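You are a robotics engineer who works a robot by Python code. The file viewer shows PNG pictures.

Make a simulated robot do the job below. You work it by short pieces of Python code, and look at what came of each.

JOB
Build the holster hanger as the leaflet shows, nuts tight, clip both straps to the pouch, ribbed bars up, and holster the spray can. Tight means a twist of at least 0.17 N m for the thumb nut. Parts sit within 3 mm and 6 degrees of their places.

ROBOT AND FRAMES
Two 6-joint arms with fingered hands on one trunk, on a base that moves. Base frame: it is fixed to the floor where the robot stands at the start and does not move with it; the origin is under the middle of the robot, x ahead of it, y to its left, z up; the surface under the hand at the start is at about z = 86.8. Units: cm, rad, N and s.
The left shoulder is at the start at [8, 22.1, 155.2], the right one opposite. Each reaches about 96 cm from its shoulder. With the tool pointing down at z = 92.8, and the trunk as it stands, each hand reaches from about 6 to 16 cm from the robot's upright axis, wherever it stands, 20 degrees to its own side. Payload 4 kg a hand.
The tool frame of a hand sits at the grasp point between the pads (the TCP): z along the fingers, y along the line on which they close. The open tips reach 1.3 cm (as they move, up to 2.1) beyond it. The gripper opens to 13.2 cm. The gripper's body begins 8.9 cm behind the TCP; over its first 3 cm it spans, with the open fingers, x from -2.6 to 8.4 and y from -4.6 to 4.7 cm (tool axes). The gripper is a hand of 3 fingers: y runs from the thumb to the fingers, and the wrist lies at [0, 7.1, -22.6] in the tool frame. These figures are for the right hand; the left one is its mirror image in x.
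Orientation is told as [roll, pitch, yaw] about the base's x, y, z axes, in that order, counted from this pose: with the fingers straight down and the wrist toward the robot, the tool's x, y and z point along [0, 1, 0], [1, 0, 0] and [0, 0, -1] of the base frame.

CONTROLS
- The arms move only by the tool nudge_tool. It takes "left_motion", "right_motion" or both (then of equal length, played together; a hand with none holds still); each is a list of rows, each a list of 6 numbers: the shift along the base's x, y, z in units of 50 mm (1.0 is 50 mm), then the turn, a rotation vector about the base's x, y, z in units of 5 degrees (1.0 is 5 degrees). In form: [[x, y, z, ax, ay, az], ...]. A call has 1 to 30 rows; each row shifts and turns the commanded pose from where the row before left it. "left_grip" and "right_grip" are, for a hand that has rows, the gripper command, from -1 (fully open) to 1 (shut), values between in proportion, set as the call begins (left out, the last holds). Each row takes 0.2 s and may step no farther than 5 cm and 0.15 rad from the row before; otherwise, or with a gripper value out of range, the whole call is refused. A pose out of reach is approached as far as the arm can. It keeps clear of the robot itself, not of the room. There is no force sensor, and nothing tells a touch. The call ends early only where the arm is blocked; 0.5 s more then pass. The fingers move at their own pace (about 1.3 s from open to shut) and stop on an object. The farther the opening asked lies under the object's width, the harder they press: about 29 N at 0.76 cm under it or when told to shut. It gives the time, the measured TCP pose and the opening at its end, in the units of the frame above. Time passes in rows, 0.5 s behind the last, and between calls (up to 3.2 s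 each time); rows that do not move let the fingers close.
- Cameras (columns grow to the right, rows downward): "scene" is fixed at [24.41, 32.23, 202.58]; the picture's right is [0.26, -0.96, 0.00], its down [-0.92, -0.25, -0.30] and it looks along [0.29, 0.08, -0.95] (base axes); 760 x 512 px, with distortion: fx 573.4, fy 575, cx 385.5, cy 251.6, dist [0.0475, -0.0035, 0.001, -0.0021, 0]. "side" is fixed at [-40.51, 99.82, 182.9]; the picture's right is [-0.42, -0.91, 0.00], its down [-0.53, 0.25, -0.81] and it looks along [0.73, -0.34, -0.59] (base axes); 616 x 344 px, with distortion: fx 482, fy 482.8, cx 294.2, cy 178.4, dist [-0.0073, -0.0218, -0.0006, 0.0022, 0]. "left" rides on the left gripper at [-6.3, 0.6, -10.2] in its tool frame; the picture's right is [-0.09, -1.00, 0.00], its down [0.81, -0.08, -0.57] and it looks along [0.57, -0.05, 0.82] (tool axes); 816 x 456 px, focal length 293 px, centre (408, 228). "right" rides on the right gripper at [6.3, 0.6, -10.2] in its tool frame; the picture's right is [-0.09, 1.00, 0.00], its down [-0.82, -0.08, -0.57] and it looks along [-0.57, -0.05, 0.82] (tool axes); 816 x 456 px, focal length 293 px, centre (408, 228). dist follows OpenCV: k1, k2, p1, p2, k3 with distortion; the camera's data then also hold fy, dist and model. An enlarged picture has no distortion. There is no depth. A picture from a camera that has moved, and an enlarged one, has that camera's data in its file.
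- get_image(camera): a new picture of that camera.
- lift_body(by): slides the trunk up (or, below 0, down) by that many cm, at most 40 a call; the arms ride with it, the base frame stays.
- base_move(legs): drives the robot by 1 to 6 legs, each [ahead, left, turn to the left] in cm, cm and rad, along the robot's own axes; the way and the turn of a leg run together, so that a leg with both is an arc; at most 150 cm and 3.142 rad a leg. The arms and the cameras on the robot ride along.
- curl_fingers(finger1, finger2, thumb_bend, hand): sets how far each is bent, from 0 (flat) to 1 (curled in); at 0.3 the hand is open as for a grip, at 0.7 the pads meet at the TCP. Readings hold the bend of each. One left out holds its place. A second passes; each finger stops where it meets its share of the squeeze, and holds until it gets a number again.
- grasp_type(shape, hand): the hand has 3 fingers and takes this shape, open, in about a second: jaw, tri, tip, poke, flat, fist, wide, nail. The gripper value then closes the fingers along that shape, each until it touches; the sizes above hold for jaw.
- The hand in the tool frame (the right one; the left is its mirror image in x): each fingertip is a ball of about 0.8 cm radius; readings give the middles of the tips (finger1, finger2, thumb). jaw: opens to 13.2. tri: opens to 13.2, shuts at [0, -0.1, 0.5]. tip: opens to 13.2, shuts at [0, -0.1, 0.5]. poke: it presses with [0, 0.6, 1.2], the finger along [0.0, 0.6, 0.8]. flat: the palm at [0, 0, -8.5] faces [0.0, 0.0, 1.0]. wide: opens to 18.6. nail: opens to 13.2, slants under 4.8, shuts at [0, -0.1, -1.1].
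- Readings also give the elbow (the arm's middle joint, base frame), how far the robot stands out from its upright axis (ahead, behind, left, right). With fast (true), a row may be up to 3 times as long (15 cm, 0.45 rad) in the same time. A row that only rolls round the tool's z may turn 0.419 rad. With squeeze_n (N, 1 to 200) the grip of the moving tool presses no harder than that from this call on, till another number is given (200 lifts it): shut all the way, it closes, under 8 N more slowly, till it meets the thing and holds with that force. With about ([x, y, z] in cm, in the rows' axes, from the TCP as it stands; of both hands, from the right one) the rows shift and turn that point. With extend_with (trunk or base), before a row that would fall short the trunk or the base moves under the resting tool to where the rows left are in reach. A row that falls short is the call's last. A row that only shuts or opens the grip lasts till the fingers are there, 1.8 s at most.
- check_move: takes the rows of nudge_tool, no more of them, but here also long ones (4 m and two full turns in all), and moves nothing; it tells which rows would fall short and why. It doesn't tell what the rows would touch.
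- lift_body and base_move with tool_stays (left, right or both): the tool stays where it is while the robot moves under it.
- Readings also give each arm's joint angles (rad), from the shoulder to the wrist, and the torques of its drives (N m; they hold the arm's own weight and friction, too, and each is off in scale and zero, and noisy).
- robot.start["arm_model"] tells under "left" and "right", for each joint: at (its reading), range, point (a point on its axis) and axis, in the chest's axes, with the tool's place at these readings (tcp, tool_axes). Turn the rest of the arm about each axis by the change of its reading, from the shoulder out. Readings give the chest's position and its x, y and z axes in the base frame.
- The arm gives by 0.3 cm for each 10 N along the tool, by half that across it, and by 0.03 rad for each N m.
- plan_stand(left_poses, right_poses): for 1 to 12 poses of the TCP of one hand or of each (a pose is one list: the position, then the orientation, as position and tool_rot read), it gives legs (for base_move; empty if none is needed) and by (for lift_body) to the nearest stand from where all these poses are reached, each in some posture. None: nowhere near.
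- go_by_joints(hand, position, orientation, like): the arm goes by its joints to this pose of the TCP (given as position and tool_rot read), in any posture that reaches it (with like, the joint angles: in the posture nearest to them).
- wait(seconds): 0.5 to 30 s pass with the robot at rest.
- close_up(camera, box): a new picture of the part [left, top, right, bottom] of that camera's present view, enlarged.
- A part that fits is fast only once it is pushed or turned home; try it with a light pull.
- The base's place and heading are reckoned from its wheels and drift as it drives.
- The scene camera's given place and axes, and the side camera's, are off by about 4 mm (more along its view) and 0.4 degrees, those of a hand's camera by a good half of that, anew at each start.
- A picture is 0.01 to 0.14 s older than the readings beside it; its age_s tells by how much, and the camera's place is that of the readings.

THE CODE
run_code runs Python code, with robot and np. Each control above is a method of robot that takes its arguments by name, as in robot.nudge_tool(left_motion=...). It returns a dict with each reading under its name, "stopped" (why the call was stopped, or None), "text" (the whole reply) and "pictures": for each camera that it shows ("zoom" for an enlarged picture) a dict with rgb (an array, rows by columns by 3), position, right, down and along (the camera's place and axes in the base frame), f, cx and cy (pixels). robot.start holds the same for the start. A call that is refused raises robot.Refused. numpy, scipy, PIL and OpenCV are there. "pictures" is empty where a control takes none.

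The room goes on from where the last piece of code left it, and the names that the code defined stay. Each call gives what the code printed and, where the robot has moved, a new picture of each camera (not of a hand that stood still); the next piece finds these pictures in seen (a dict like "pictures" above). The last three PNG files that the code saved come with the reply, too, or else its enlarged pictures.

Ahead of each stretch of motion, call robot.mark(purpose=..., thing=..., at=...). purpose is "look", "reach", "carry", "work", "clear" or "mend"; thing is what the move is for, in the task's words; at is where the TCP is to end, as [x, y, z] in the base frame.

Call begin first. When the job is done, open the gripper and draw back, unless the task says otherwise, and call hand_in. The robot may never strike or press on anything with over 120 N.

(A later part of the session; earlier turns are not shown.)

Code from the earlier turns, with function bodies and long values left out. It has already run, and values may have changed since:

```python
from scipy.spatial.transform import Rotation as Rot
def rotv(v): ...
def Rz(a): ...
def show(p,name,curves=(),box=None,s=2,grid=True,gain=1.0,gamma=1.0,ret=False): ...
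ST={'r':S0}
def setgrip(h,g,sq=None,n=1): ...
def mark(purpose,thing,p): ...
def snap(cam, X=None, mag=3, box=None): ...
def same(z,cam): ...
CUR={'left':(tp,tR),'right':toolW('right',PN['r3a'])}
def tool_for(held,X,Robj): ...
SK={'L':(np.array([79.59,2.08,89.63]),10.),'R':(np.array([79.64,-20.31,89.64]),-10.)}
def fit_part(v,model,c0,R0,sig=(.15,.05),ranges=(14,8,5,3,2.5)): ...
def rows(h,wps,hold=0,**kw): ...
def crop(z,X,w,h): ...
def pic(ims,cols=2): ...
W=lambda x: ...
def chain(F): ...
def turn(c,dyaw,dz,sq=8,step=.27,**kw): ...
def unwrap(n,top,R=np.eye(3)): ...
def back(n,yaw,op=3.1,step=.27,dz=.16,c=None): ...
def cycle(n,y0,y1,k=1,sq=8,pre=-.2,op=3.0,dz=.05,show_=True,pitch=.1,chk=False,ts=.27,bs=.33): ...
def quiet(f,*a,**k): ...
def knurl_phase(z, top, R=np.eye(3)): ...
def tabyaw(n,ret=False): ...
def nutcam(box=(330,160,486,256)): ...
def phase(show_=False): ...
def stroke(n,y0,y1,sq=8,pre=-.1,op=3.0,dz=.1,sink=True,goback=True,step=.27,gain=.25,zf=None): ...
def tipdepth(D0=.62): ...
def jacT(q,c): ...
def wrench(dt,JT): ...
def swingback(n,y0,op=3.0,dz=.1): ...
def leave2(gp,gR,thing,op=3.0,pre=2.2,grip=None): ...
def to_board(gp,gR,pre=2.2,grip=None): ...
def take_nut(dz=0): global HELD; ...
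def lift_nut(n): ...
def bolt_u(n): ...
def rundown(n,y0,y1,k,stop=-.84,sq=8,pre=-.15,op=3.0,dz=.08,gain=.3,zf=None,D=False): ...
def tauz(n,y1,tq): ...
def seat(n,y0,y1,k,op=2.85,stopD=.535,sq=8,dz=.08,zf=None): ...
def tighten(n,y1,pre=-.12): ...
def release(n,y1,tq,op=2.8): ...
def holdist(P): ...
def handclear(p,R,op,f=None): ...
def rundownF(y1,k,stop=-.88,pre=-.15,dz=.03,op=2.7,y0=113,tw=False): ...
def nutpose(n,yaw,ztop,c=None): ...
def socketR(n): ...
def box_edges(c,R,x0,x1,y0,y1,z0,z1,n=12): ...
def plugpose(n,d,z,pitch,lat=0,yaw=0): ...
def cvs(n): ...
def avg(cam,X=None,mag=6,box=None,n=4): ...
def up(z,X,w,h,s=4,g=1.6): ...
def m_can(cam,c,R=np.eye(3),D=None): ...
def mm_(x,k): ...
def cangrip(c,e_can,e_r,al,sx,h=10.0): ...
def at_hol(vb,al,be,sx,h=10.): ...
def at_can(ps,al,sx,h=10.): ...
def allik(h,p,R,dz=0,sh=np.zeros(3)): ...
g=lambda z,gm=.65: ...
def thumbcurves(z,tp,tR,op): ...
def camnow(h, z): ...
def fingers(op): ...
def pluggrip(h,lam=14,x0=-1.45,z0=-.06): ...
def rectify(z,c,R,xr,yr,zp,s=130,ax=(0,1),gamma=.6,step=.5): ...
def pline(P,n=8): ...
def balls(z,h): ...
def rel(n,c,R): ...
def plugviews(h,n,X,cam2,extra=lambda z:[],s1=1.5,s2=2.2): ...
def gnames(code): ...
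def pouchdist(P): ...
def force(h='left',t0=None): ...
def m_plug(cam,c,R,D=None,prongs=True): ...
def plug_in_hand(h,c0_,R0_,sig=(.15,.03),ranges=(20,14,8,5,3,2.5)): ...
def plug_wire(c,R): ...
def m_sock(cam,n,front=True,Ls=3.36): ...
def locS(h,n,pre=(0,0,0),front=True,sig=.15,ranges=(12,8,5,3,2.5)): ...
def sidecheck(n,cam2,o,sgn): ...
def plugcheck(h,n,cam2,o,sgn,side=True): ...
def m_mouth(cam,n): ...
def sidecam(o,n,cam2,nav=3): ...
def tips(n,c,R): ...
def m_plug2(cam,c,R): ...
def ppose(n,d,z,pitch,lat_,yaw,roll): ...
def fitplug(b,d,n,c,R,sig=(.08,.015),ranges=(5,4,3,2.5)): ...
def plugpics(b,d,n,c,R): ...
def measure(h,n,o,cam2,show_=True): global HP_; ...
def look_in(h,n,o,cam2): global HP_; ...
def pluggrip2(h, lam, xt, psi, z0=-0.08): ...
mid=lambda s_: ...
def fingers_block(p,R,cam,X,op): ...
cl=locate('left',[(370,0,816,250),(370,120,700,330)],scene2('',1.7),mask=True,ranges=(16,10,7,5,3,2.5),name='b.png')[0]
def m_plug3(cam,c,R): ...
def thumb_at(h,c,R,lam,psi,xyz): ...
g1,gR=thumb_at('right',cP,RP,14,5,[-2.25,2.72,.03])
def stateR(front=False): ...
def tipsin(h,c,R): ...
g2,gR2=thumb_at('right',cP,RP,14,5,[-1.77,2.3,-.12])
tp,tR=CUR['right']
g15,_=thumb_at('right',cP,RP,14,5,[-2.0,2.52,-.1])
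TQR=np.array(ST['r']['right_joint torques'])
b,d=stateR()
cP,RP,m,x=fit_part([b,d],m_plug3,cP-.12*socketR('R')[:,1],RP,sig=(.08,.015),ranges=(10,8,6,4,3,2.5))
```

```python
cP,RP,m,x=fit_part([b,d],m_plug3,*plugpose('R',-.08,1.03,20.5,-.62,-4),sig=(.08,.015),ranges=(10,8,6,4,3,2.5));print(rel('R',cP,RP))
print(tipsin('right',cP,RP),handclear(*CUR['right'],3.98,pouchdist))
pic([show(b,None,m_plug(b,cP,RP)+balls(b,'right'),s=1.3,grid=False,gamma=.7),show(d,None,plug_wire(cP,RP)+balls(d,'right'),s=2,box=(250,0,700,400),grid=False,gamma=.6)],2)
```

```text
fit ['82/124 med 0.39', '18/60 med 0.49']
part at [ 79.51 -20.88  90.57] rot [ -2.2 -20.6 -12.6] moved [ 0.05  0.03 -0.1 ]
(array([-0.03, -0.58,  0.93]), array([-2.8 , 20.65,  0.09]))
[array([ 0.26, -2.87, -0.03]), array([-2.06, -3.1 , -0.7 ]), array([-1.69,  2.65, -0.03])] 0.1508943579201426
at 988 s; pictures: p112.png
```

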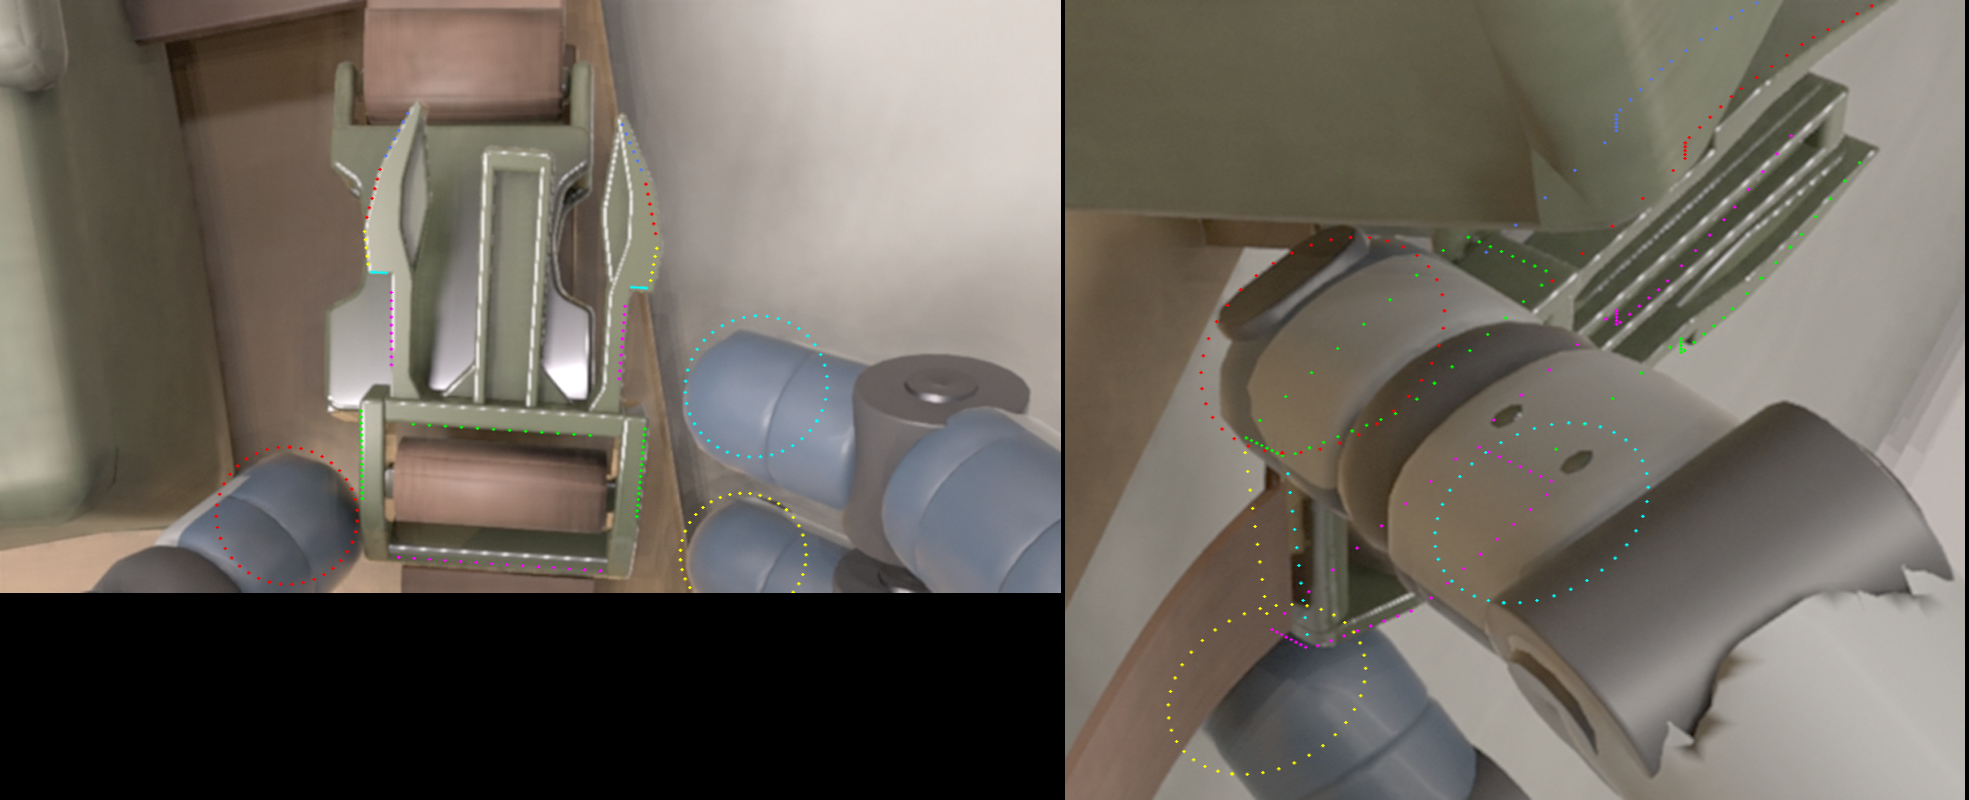

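```python
g3,gR3=thumb_at('right',cP,RP,12.5,4.2,[-1.76,2.6,.03]);tp,tR=CUR['right'];print(g3-tp,np.degrees(Rot.from_matrix(gR3@tR.T).as_rotvec()),handclear(g3,gR3,3.98,pouchdist))
rows('right',[((tp+g3)/2,rotv(.5*Rot.from_matrix(gR3@tR.T).as_rotvec())@tR),(g3,gR3)],hold=1)
b,d=stateR();cP,RP,m,x=fit_part([b],m_plug3,cP,RP,sig=(.06,.008),ranges=(10,8,6,4,3,2.5));print(rel('R',cP,RP));T_=tipsin('right',cP,RP);print(T_,np.array(ST['r']['right_joint torques'])-TQR)
ims=[show(b,None,m_plug(b,cP,RP)+balls(b,'right'),s=1.2,grid=False,gamma=.7),show(d,None,plug_wire(cP,RP)+balls(d,'right'),s=2,box=(250,0,700,400),grid=False,gamma=.6)]
pic(ims,2)
```

```text
[-0.31  0.02  0.06] [-0.35  0.72 -4.29] 0.18716752774562395
right at [ 77.62 -20.68  90.58] yaw -99.0 off [-0.11  0.15  0.21] [ 0.21  0.48 -0.21] open 3.99 t 989.3 chest z 139.42
fit ['76/124 med 0.37']
part at [ 79.5  -20.88  90.7 ] rot [ -2.2 -20.4 -12.5] moved [-0.01 -0.    0.13]
(array([-0.04, -0.58,  1.06]), array([-2.66, 20.44,  0.06]))
[array([-0.28, -3.  ,  0.28]), array([-2.62, -3.09, -0.38]), array([-1.83,  2.63,  0.09])] [-0.51  0.22 -0.05  0.02 -0.09 -0.05  0.  ]
at 989 s; pictures: scene, right, side, p113.png
```

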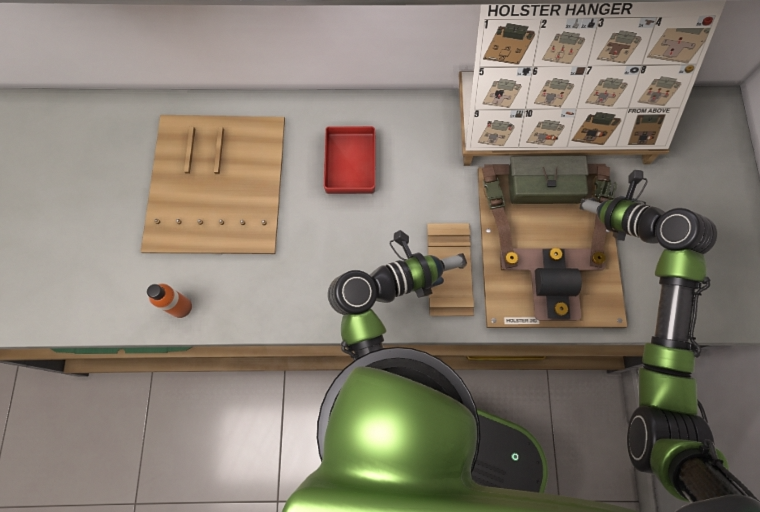

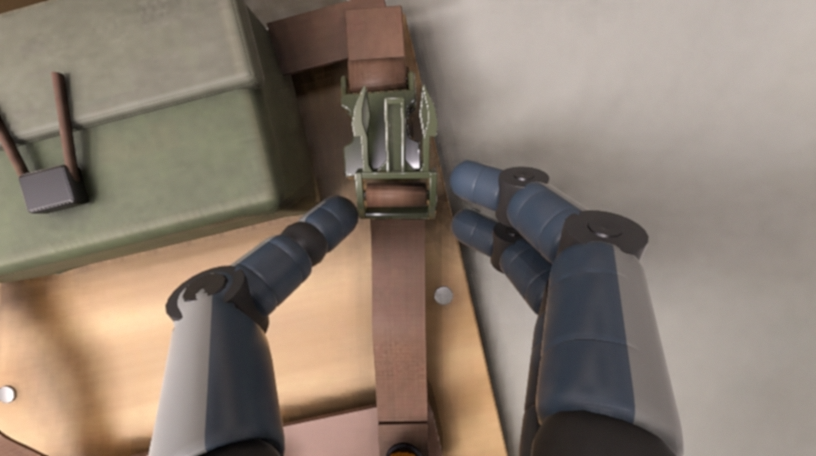

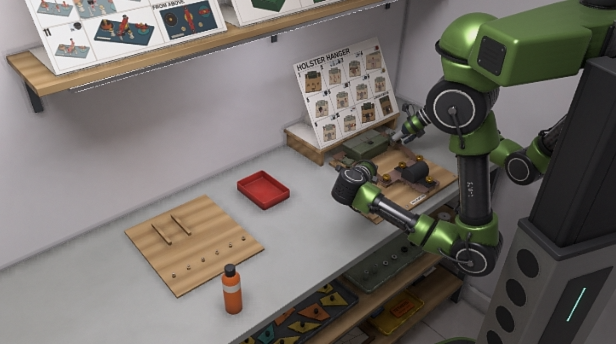

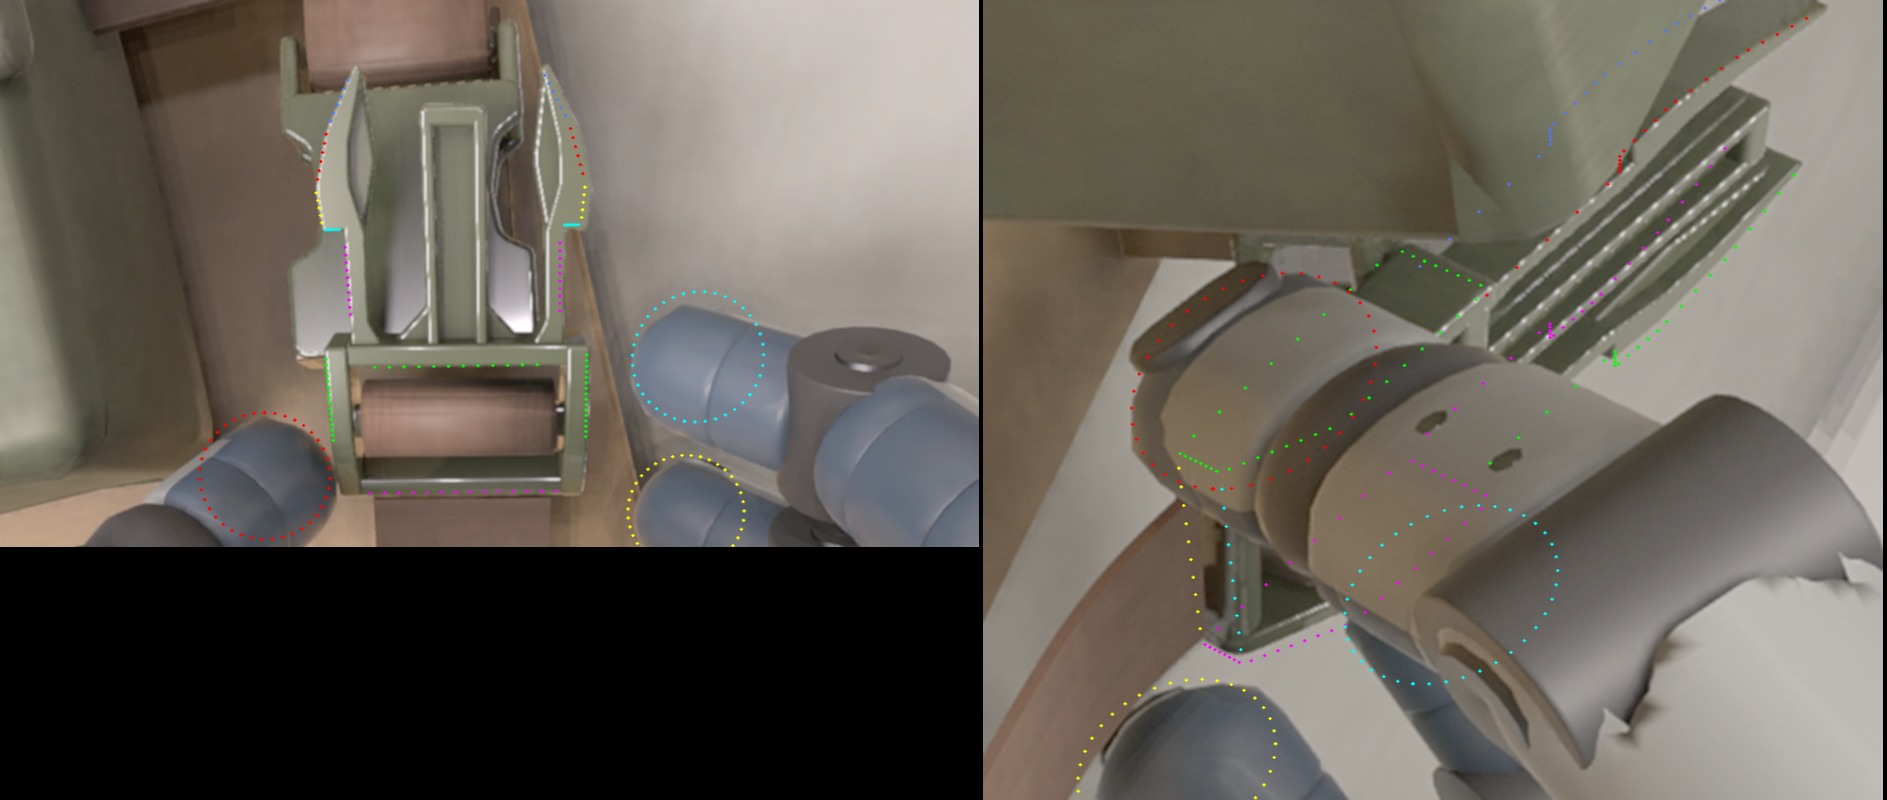

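```python
tp,tR=CUR['right'];g4=tp+RP@[.1,0,-.13];print(handclear(g4,tR,3.98,pouchdist))
rows('right',[(g4,tR)],hold=0)
setgrip('right',1,sq=7,n=2)
b,d=stateR();cP,RP,m,x=fit_part([b,d],m_plug3,cP-.2*socketR('R')[:,1],RP,sig=(.1,.02),ranges=(14,10,8,6,4,3,2.5));print(rel('R',cP,RP));print(tipsin('right',cP,RP),np.array(ST['r']['right_joint torques'])-TQR)
pic([show(b,None,m_plug(b,cP,RP)+balls(b,'right'),s=1.2,grid=False,gamma=.7),show(d,None,plug_wire(cP,RP)+balls(d,'right'),s=2,box=(250,0,700,400),grid=False,gamma=.6)],2)
```

```text
0.14478570076607333
right at [ 77.66 -20.97  90.56] yaw -99.0 off [-0.1  -0.16  0.11] [ 0.2   0.63 -0.03] open 3.99 t 989.9 chest z 139.42
right open 3.11 [[1.19, 2.43, 0.54], [-1.21, 1.69, 0.52], [-0.04, -2.74, 0.42]] [0.6, 0.65, 0.59]
fit ['76/124 med 0.72', '21/60 med 0.50']
part at [ 79.55 -21.09  90.51] rot [  0.2 -21.2 -10.1] moved [ 0.09 -0.01 -0.19]
(array([ 0.05, -0.78,  0.87]), array([-0.65, 21.05,  2.02]))
[array([-0.37, -2.42,  0.49]), array([-2.74, -1.79, -0.04]), array([-1.78,  2.68,  0.08])] [ 0.19  0.27  0.07  0.29 -0.03  0.1  -0.05]
at 991 s; pictures: scene, right, side, p114.png
```

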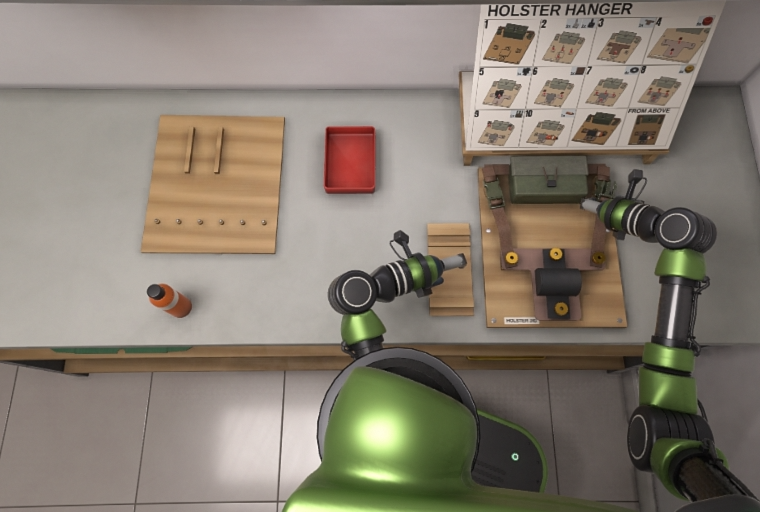

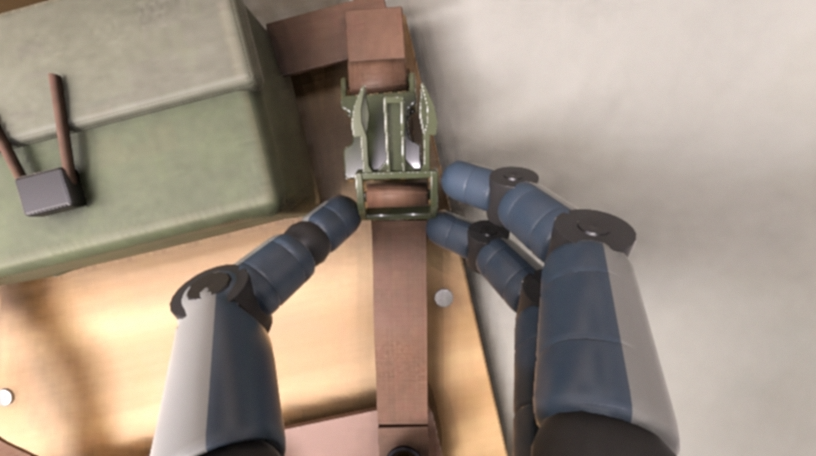

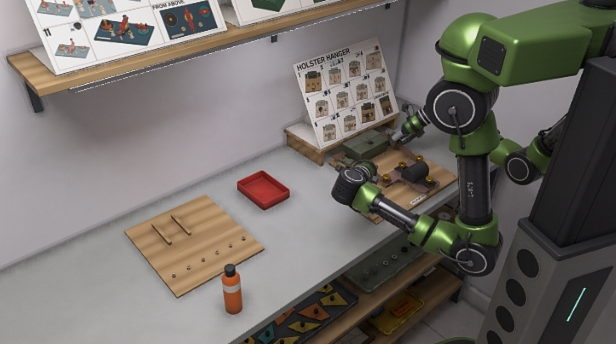

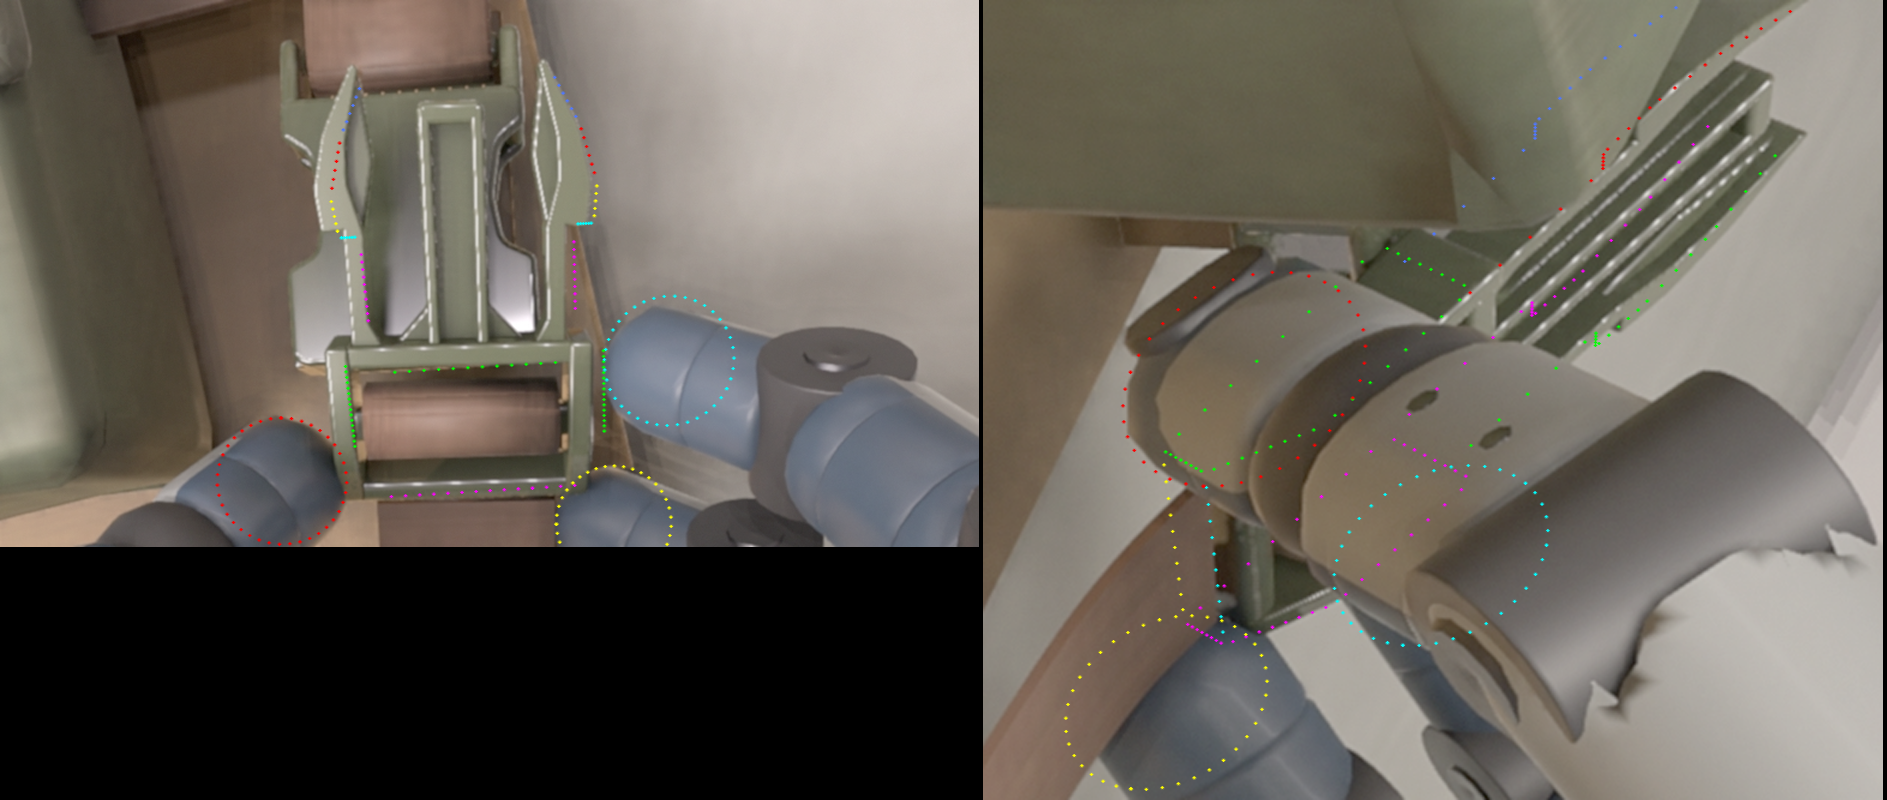

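```python
setgrip('right',1,sq=12,n=2)
b,d=stateR();cP,RP,m,x=fit_part([b,d],m_plug3,*plugpose('R',.03,1.05,21,-.62,-1.3),sig=(.08,.02),ranges=(10,8,6,4,3,2.5));print(rel('R',cP,RP));print(tipsin('right',cP,RP),np.array(ST['r']['right_joint torques'])-TQR)
pic([show(b,None,m_plug(b,cP,RP),s=1.3,grid=False,gamma=.7),show(d,None,plug_wire(cP,RP),s=2,box=(250,0,700,400),grid=False,gamma=.6)],2)
```

```text
right open 2.97 [[1.22, 2.15, 0.51], [-1.2, 1.61, 0.42], [0.0, -2.43, 0.32]] [0.61, 0.65, 0.6]
fit ['85/124 med 0.43', '22/60 med 0.75']
part at [ 79.64 -20.99  90.53] rot [ -1.7 -21.3 -10.6] moved [ 0.08 -0.06 -0.16]
(array([ 0.12, -0.67,  0.89]), array([-0.78, 21.37,  0.3 ]))
[array([-0.42, -2.27,  0.44]), array([-2.82, -1.83,  0.01]), array([-1.82,  2.26,  0.29])] [ 0.46  0.34 -0.09  0.52 -0.04  0.08 -0.05]
at 992 s; pictures: scene, side, p115.png
```

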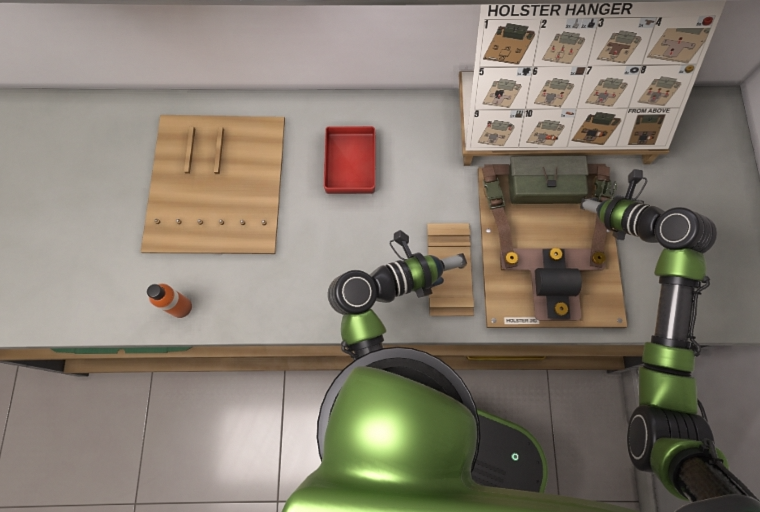

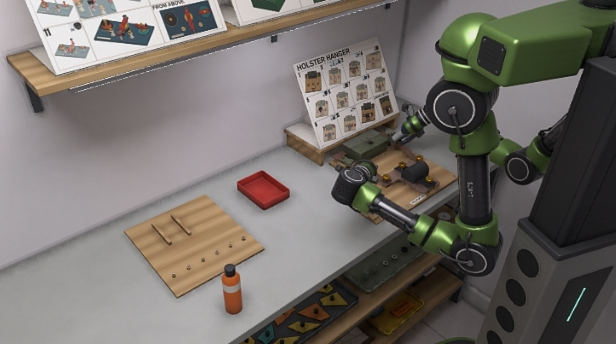

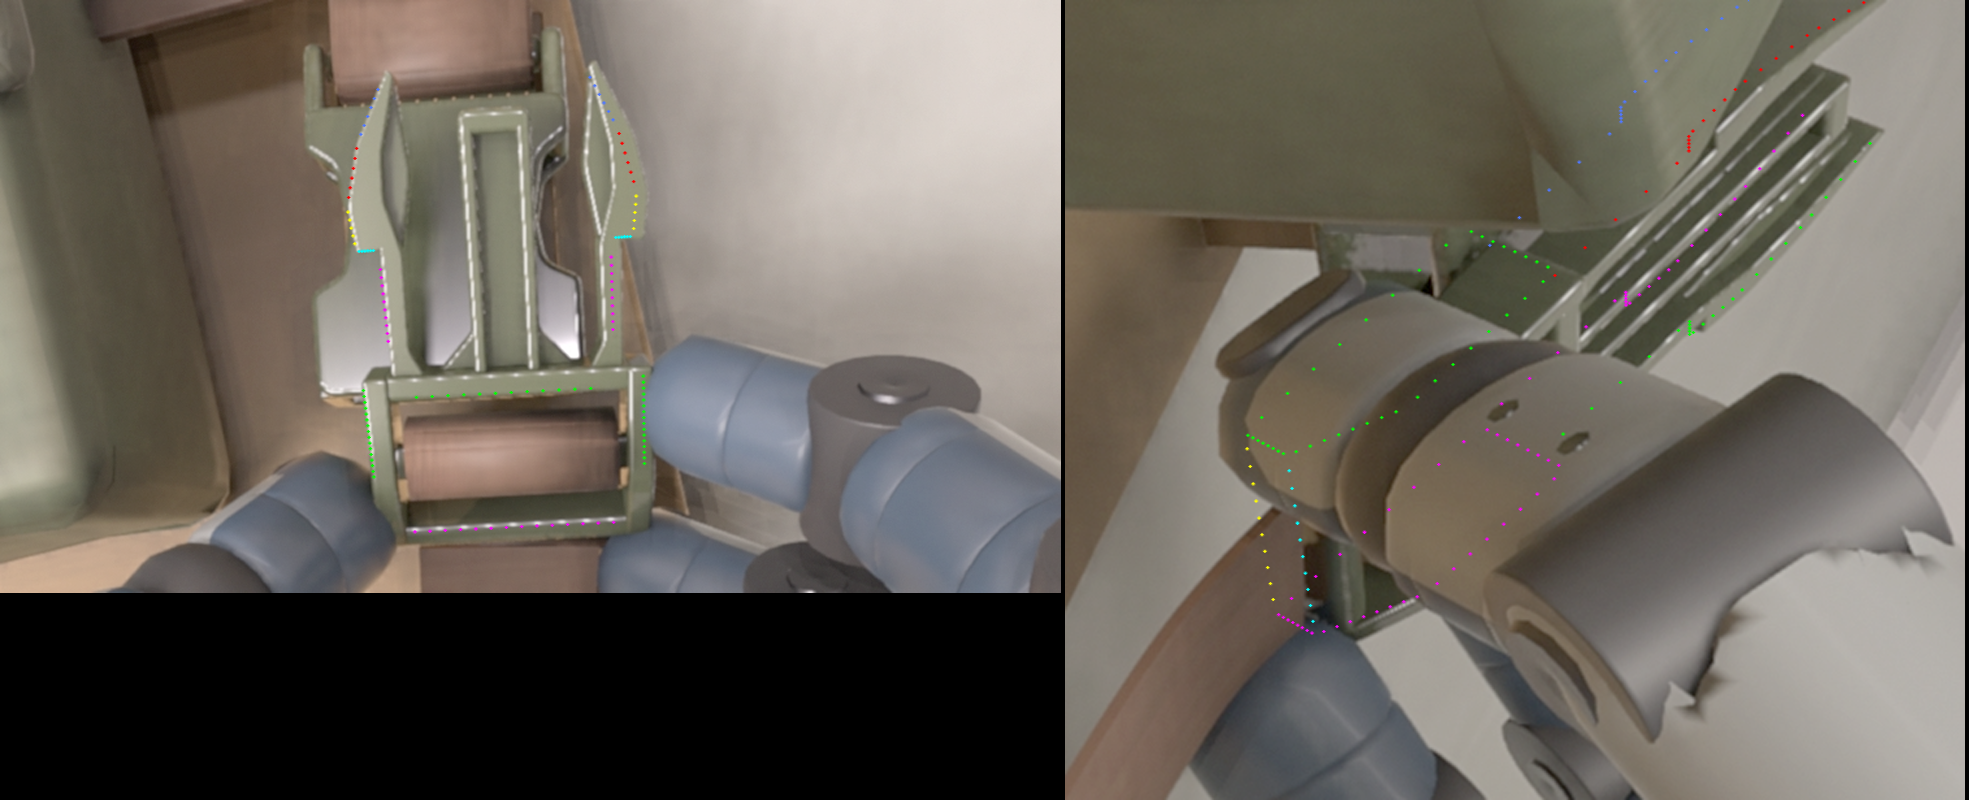

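```python
cP,RP,m,x=fit_part([b,d],m_plug3,*plugpose('R',.12,1.15,18,-.68,-.8),sig=(.05,.015),ranges=(5,4,3,2.5));print(rel('R',cP,RP));print(tipsin('right',cP,RP))
pic([show(b,None,m_plug(b,cP,RP),s=1.3,grid=False,gamma=.7),show(d,None,plug_wire(cP,RP),s=2,box=(250,0,700,400),grid=False,gamma=.6)],2)
tp,tR=CUR['right'];HP_=(tR.T@(cP-tp),tR.T@RP);o_,a_=rel('R',cP,RP)
W1=[(o_[0]-.15,1.3,a_[1]-3,-.68,-.7),(-.5,1.38,9,-.65,-.6),(-1.1,1.38,3,-.55,-.4),(-1.8,1.35,0,-.42,-.3),(-2.6,1.3,0,-.27,-.2),(-3.25,1.1,0,-.12,0),(-3.6,.7,0,0,0),(-3.6,.25,0,0,0),(-3.5,.05,0,0,0)]
psR=[tool_for(HP_,*plugpose('R',*a)) for a in W1]
print([round(float(handclear(p,R,2.9,pouchdist)),2) for p,R in psR],[(a,round(float(handclear(*tool_for(HP_,*plugpose('R',a,0,0)),2.9,pouchdist)),2)) for a in(-.6,-.3,0)])
```

```text
fit ['52/124 med 0.24', '39/60 med 0.09']
part at [ 79.66 -21.03  90.73] rot [ -1.1 -19.  -10.5] moved [ 0.02 -0.03 -0.06]
(array([ 0.15, -0.7 ,  1.09]), array([-0.71, 19.03,  0.67]))
[array([-0.53, -2.23,  0.26]), array([-2.91, -1.79, -0.27]), array([-1.92,  2.3 ,  0.03])]
[0.59, 0.92, 1.33, 1.89, 2.57, 3.14, 3.45, 3.45, 3.35] [(-0.6, 0.64), (-0.3, 0.36), (0, 0.09)]
at 992 s; pictures: p116.png
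```

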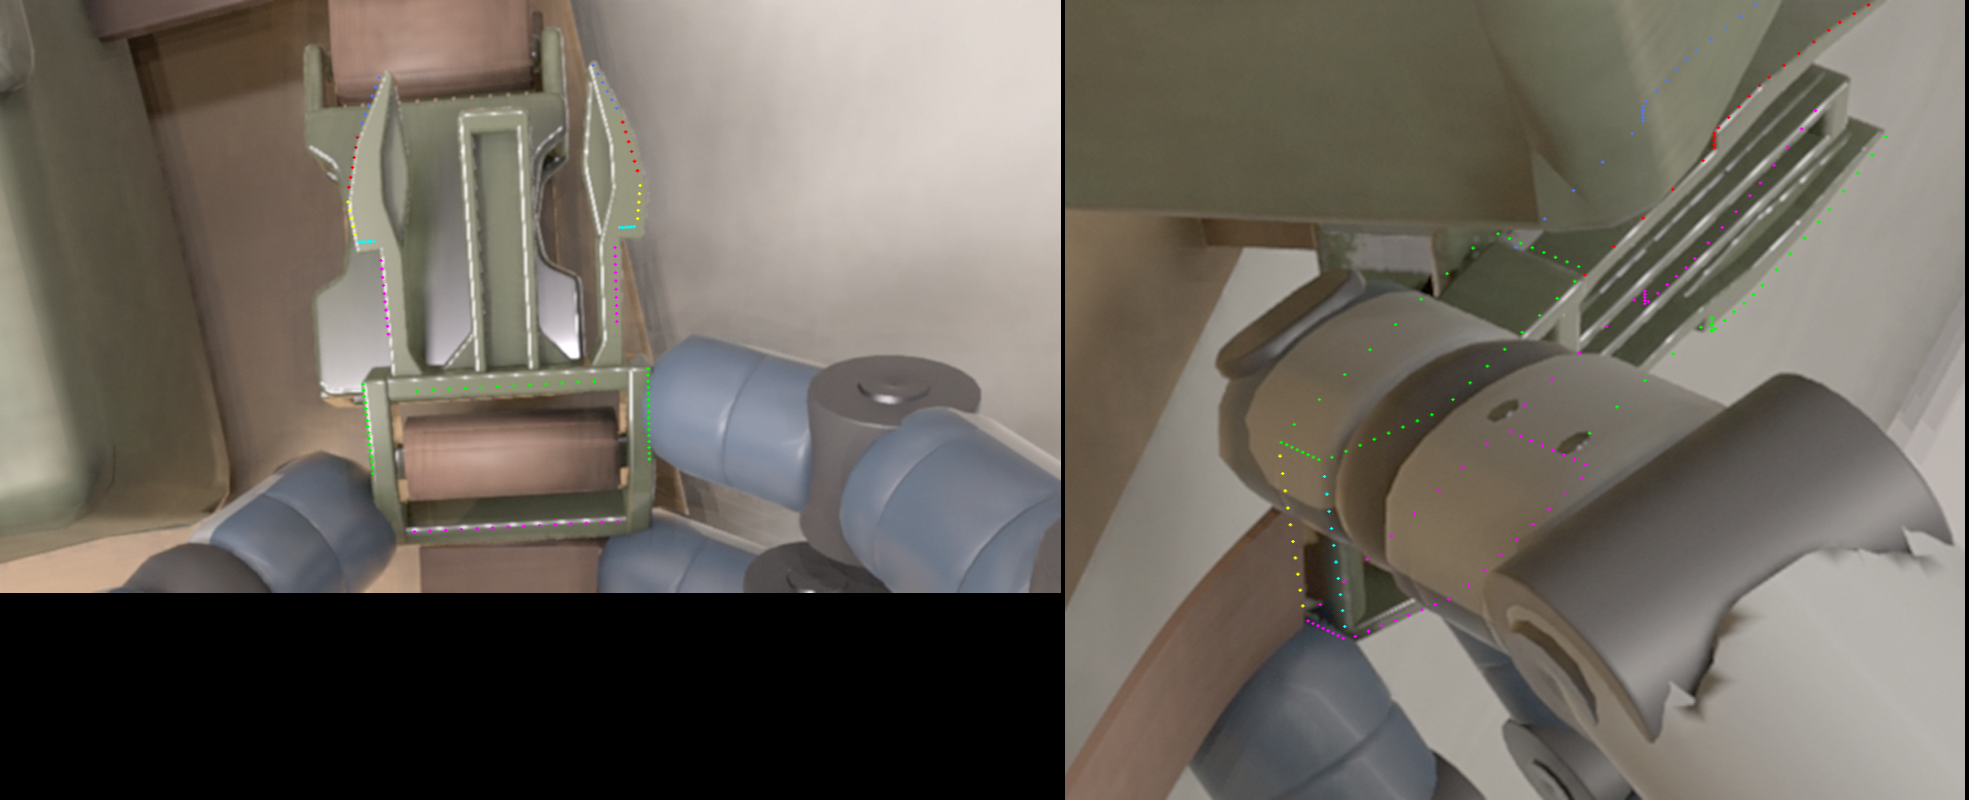

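```python
mark('carry','right strap plug to the socket mouth',psR[-1][0])
rows('right',psR,hold=2)
quiet(locS,'right','R');tp,tR=CUR['right'];c2,R2=tp+tR@HP_[0],tR@HP_[1];print(rel('R',c2,R2),ST['r']['right_fingertips'])
b=camnow('right',snap('right',box=[286,30,526,235]));d=same(avg('left',SK['R'][0]+[-1.5,0,0],6,n=3),cl)
pic([show(b,None,m_plug(b,c2,R2)+m_sock(b,'R'),s=1.3,grid=False,gamma=.7),show(d,None,m_plug2(d,c2,R2)+m_mouth(d,'R'),s=3,box=(280,80,600,360),grid=False,gamma=.6)],2)
```

```text
right at [ 74.14 -19.62  90.17] yaw -97.9 off [-0.15 -0.13  0.08] [-0.07  0.77 -0.06] open 2.61 t 994.2 chest z 139.42
(array([-3.52, -0.18,  0.2 ]), array([-0.01,  0.14, -0.08])) [[1.23, 2.17, 0.7], [-1.21, 1.5, 0.55], [-0.03, -2.38, 0.38]]
at 994 s; pictures: scene, right, side, p117.png
```

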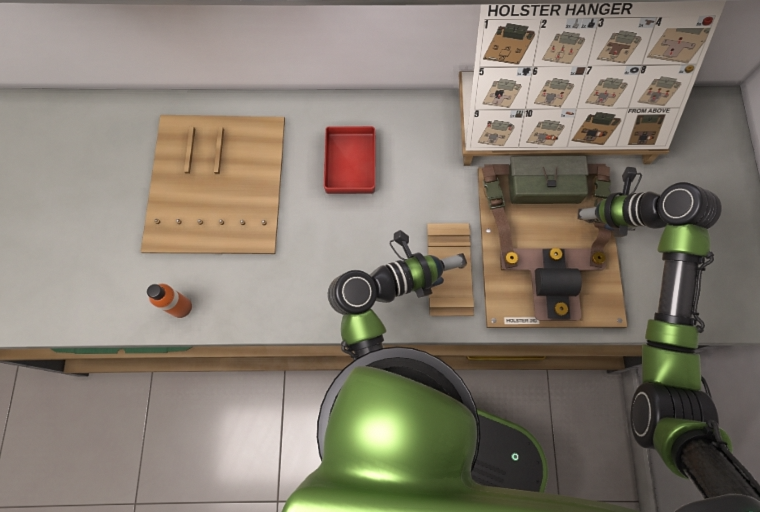

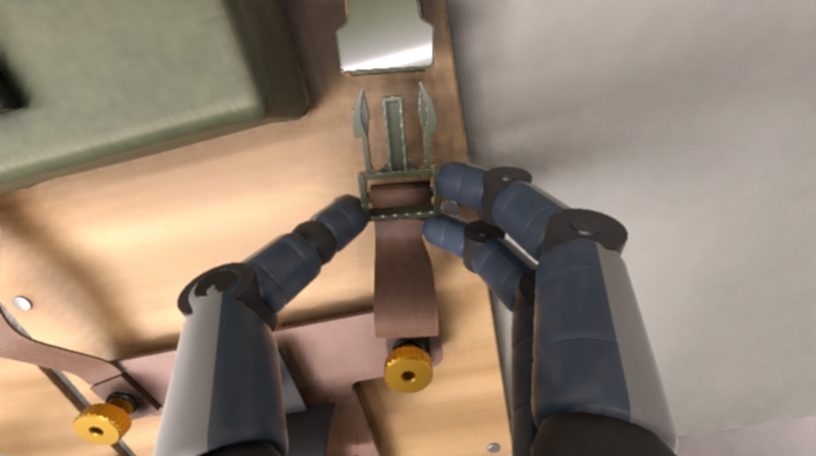

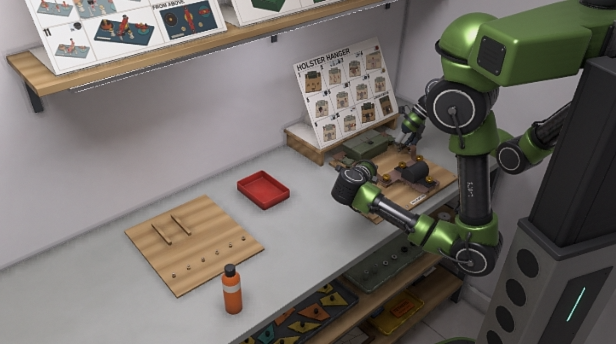

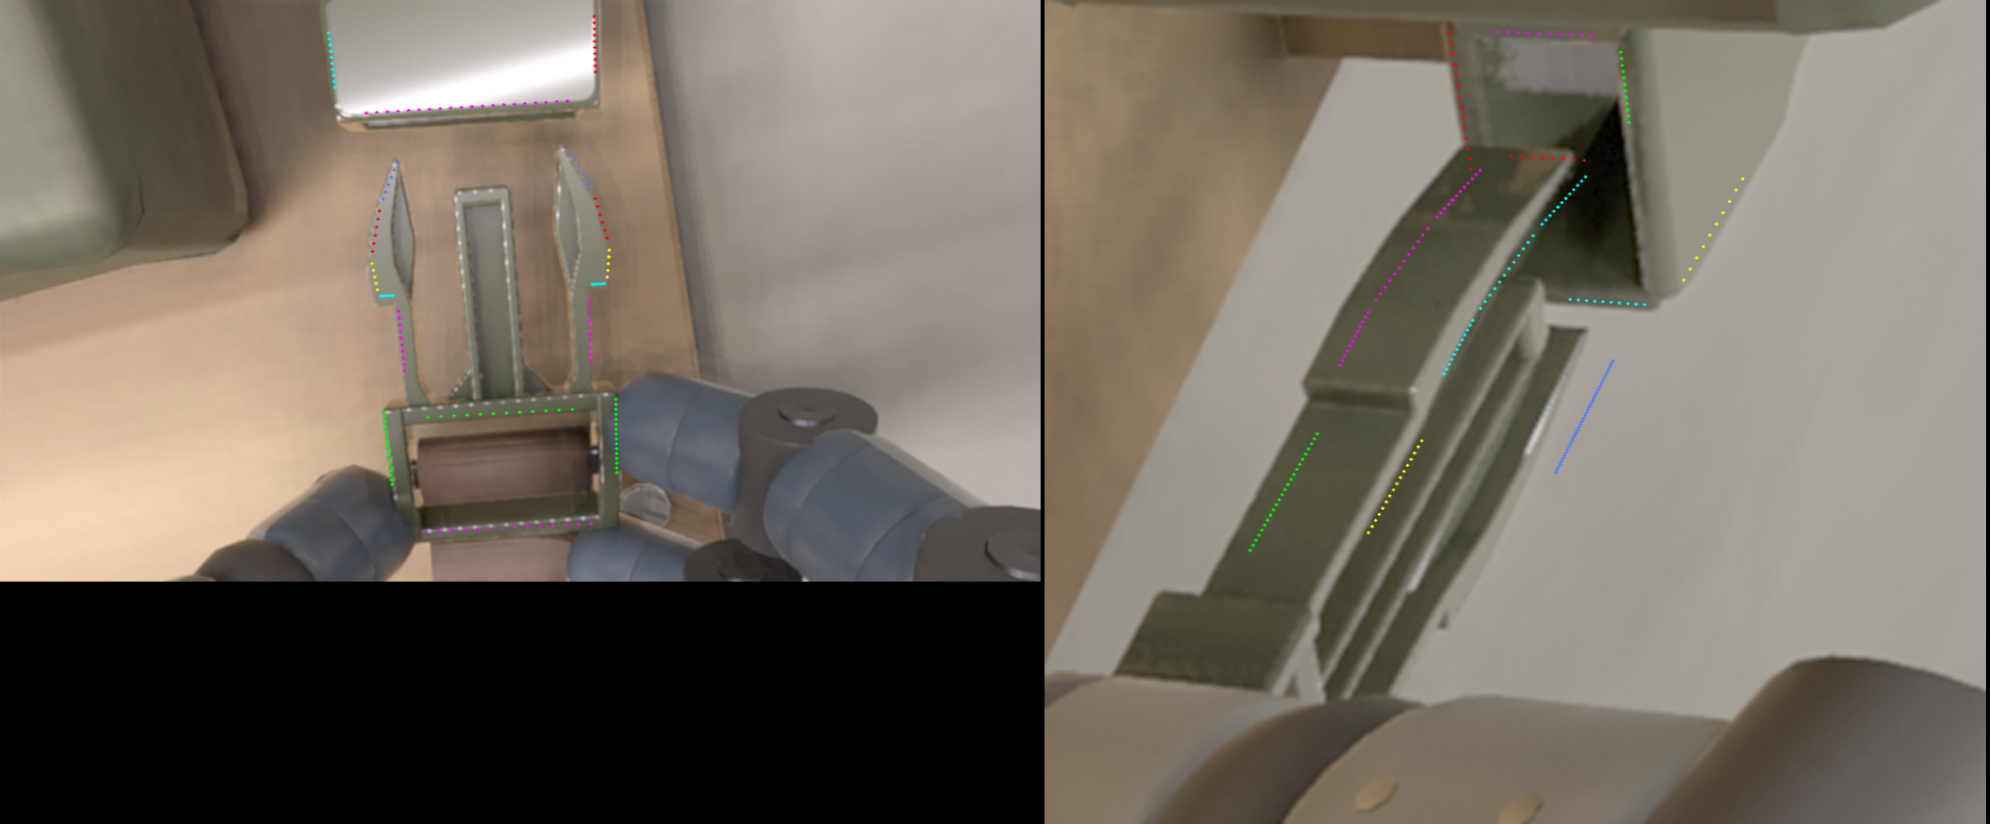

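```python
def plugpics(b,d,n,c,R): pic([show(b,None,m_plug(b,c,R),s=1.2,grid=False,gamma=.7),show(d,None,m_plug2(d,c,R)+m_mouth(d,n),s=3.2,box=crop(d,SK[n][0]+[-1.5,0,0],130,140),grid=False,gamma=.6)],2)
HP_=(HP_[0]+tR.T@np.array([0,.02,-.15]),HP_[1])
c2,R2=measure('right','R','left',cl)
```

```text
fit ['61/124 med 0.55', '152/160 med 0.43']
fit ['152/160 med 0.36']
fit ['62/124 med 0.54']
d,lat,z | yaw,pitch,roll (array([-3.48, -0.12,  0.05]), array([ 0.66, -0.48,  1.88])) tips [array([-0.43,  0.95,  0.06]), array([-0.41, -1.11, -0.01])]
tips in plug frame [array([-0.54, -2.3 ,  0.3 ]), array([-2.95, -1.72, -0.23]), array([-1.95,  2.21,  0.01])]
at 994 s; pictures: p118.png
```

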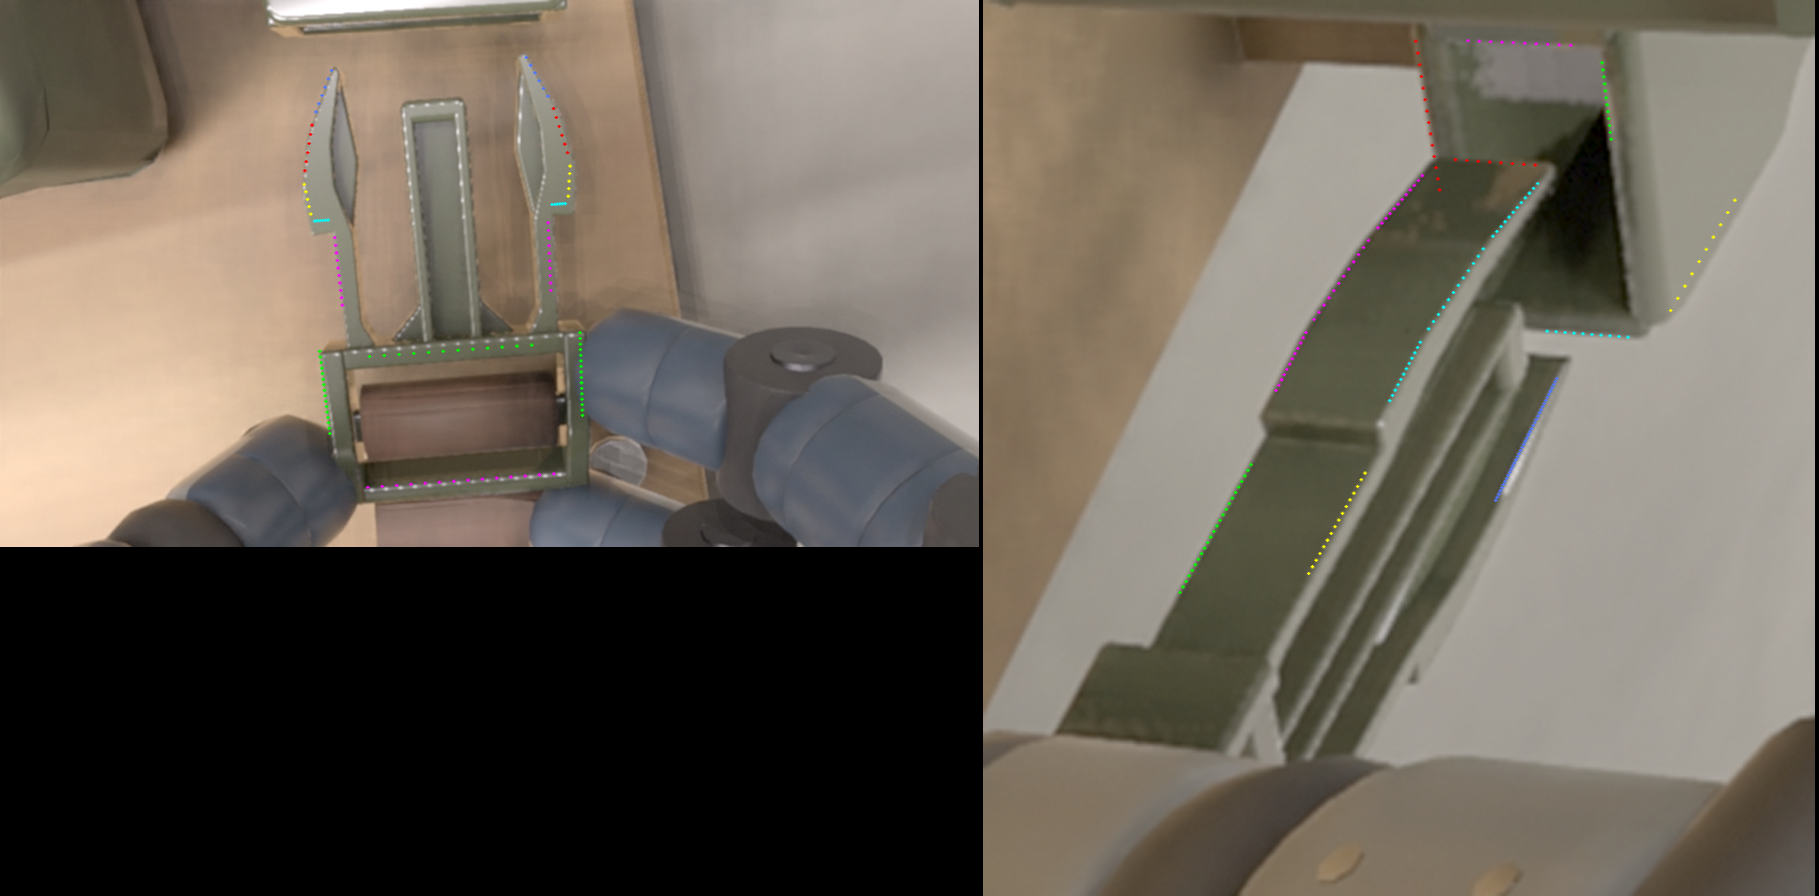

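```python
ps=[tool_for(HP_,*ppose('R',*a)) for a in[(-3.35,.01,0,-.03,.2,.5),(-3.2,0,0,0,0,0)]]
fwR=socketR('R')[:,0];latR=socketR('R')[:,1]
mark('work','push the right plug into its socket',ps[-1][0]+3.2*fwR)
rows('right',ps,hold=2)
c2,R2=measure('right','R','left',cl);TQR=np.array(ST['r']['right_joint torques'])
```

```text
right at [ 74.55 -19.39  90.18] yaw -98.6 off [0.02 0.17 0.01] [ 0.45  0.69 -0.07] open 2.61 t 995.1 chest z 139.42
fit ['63/124 med 0.61', '90/160 med 0.35']
fit ['95/160 med 0.34']
fit ['62/124 med 0.50']
d,lat,z | yaw,pitch,roll (array([-3.16,  0.11,  0.02]), array([-0.97, -0.4 ,  2.94])) tips [array([-0.09,  1.09,  0.05]), array([-0.12, -0.97, -0.06])]
tips in plug frame [array([-0.5 , -2.31,  0.44]), array([-2.91, -1.8 , -0.14]), array([-1.86,  2.28, -0.12])]
at 995 s; pictures: scene, side, p119.png
```

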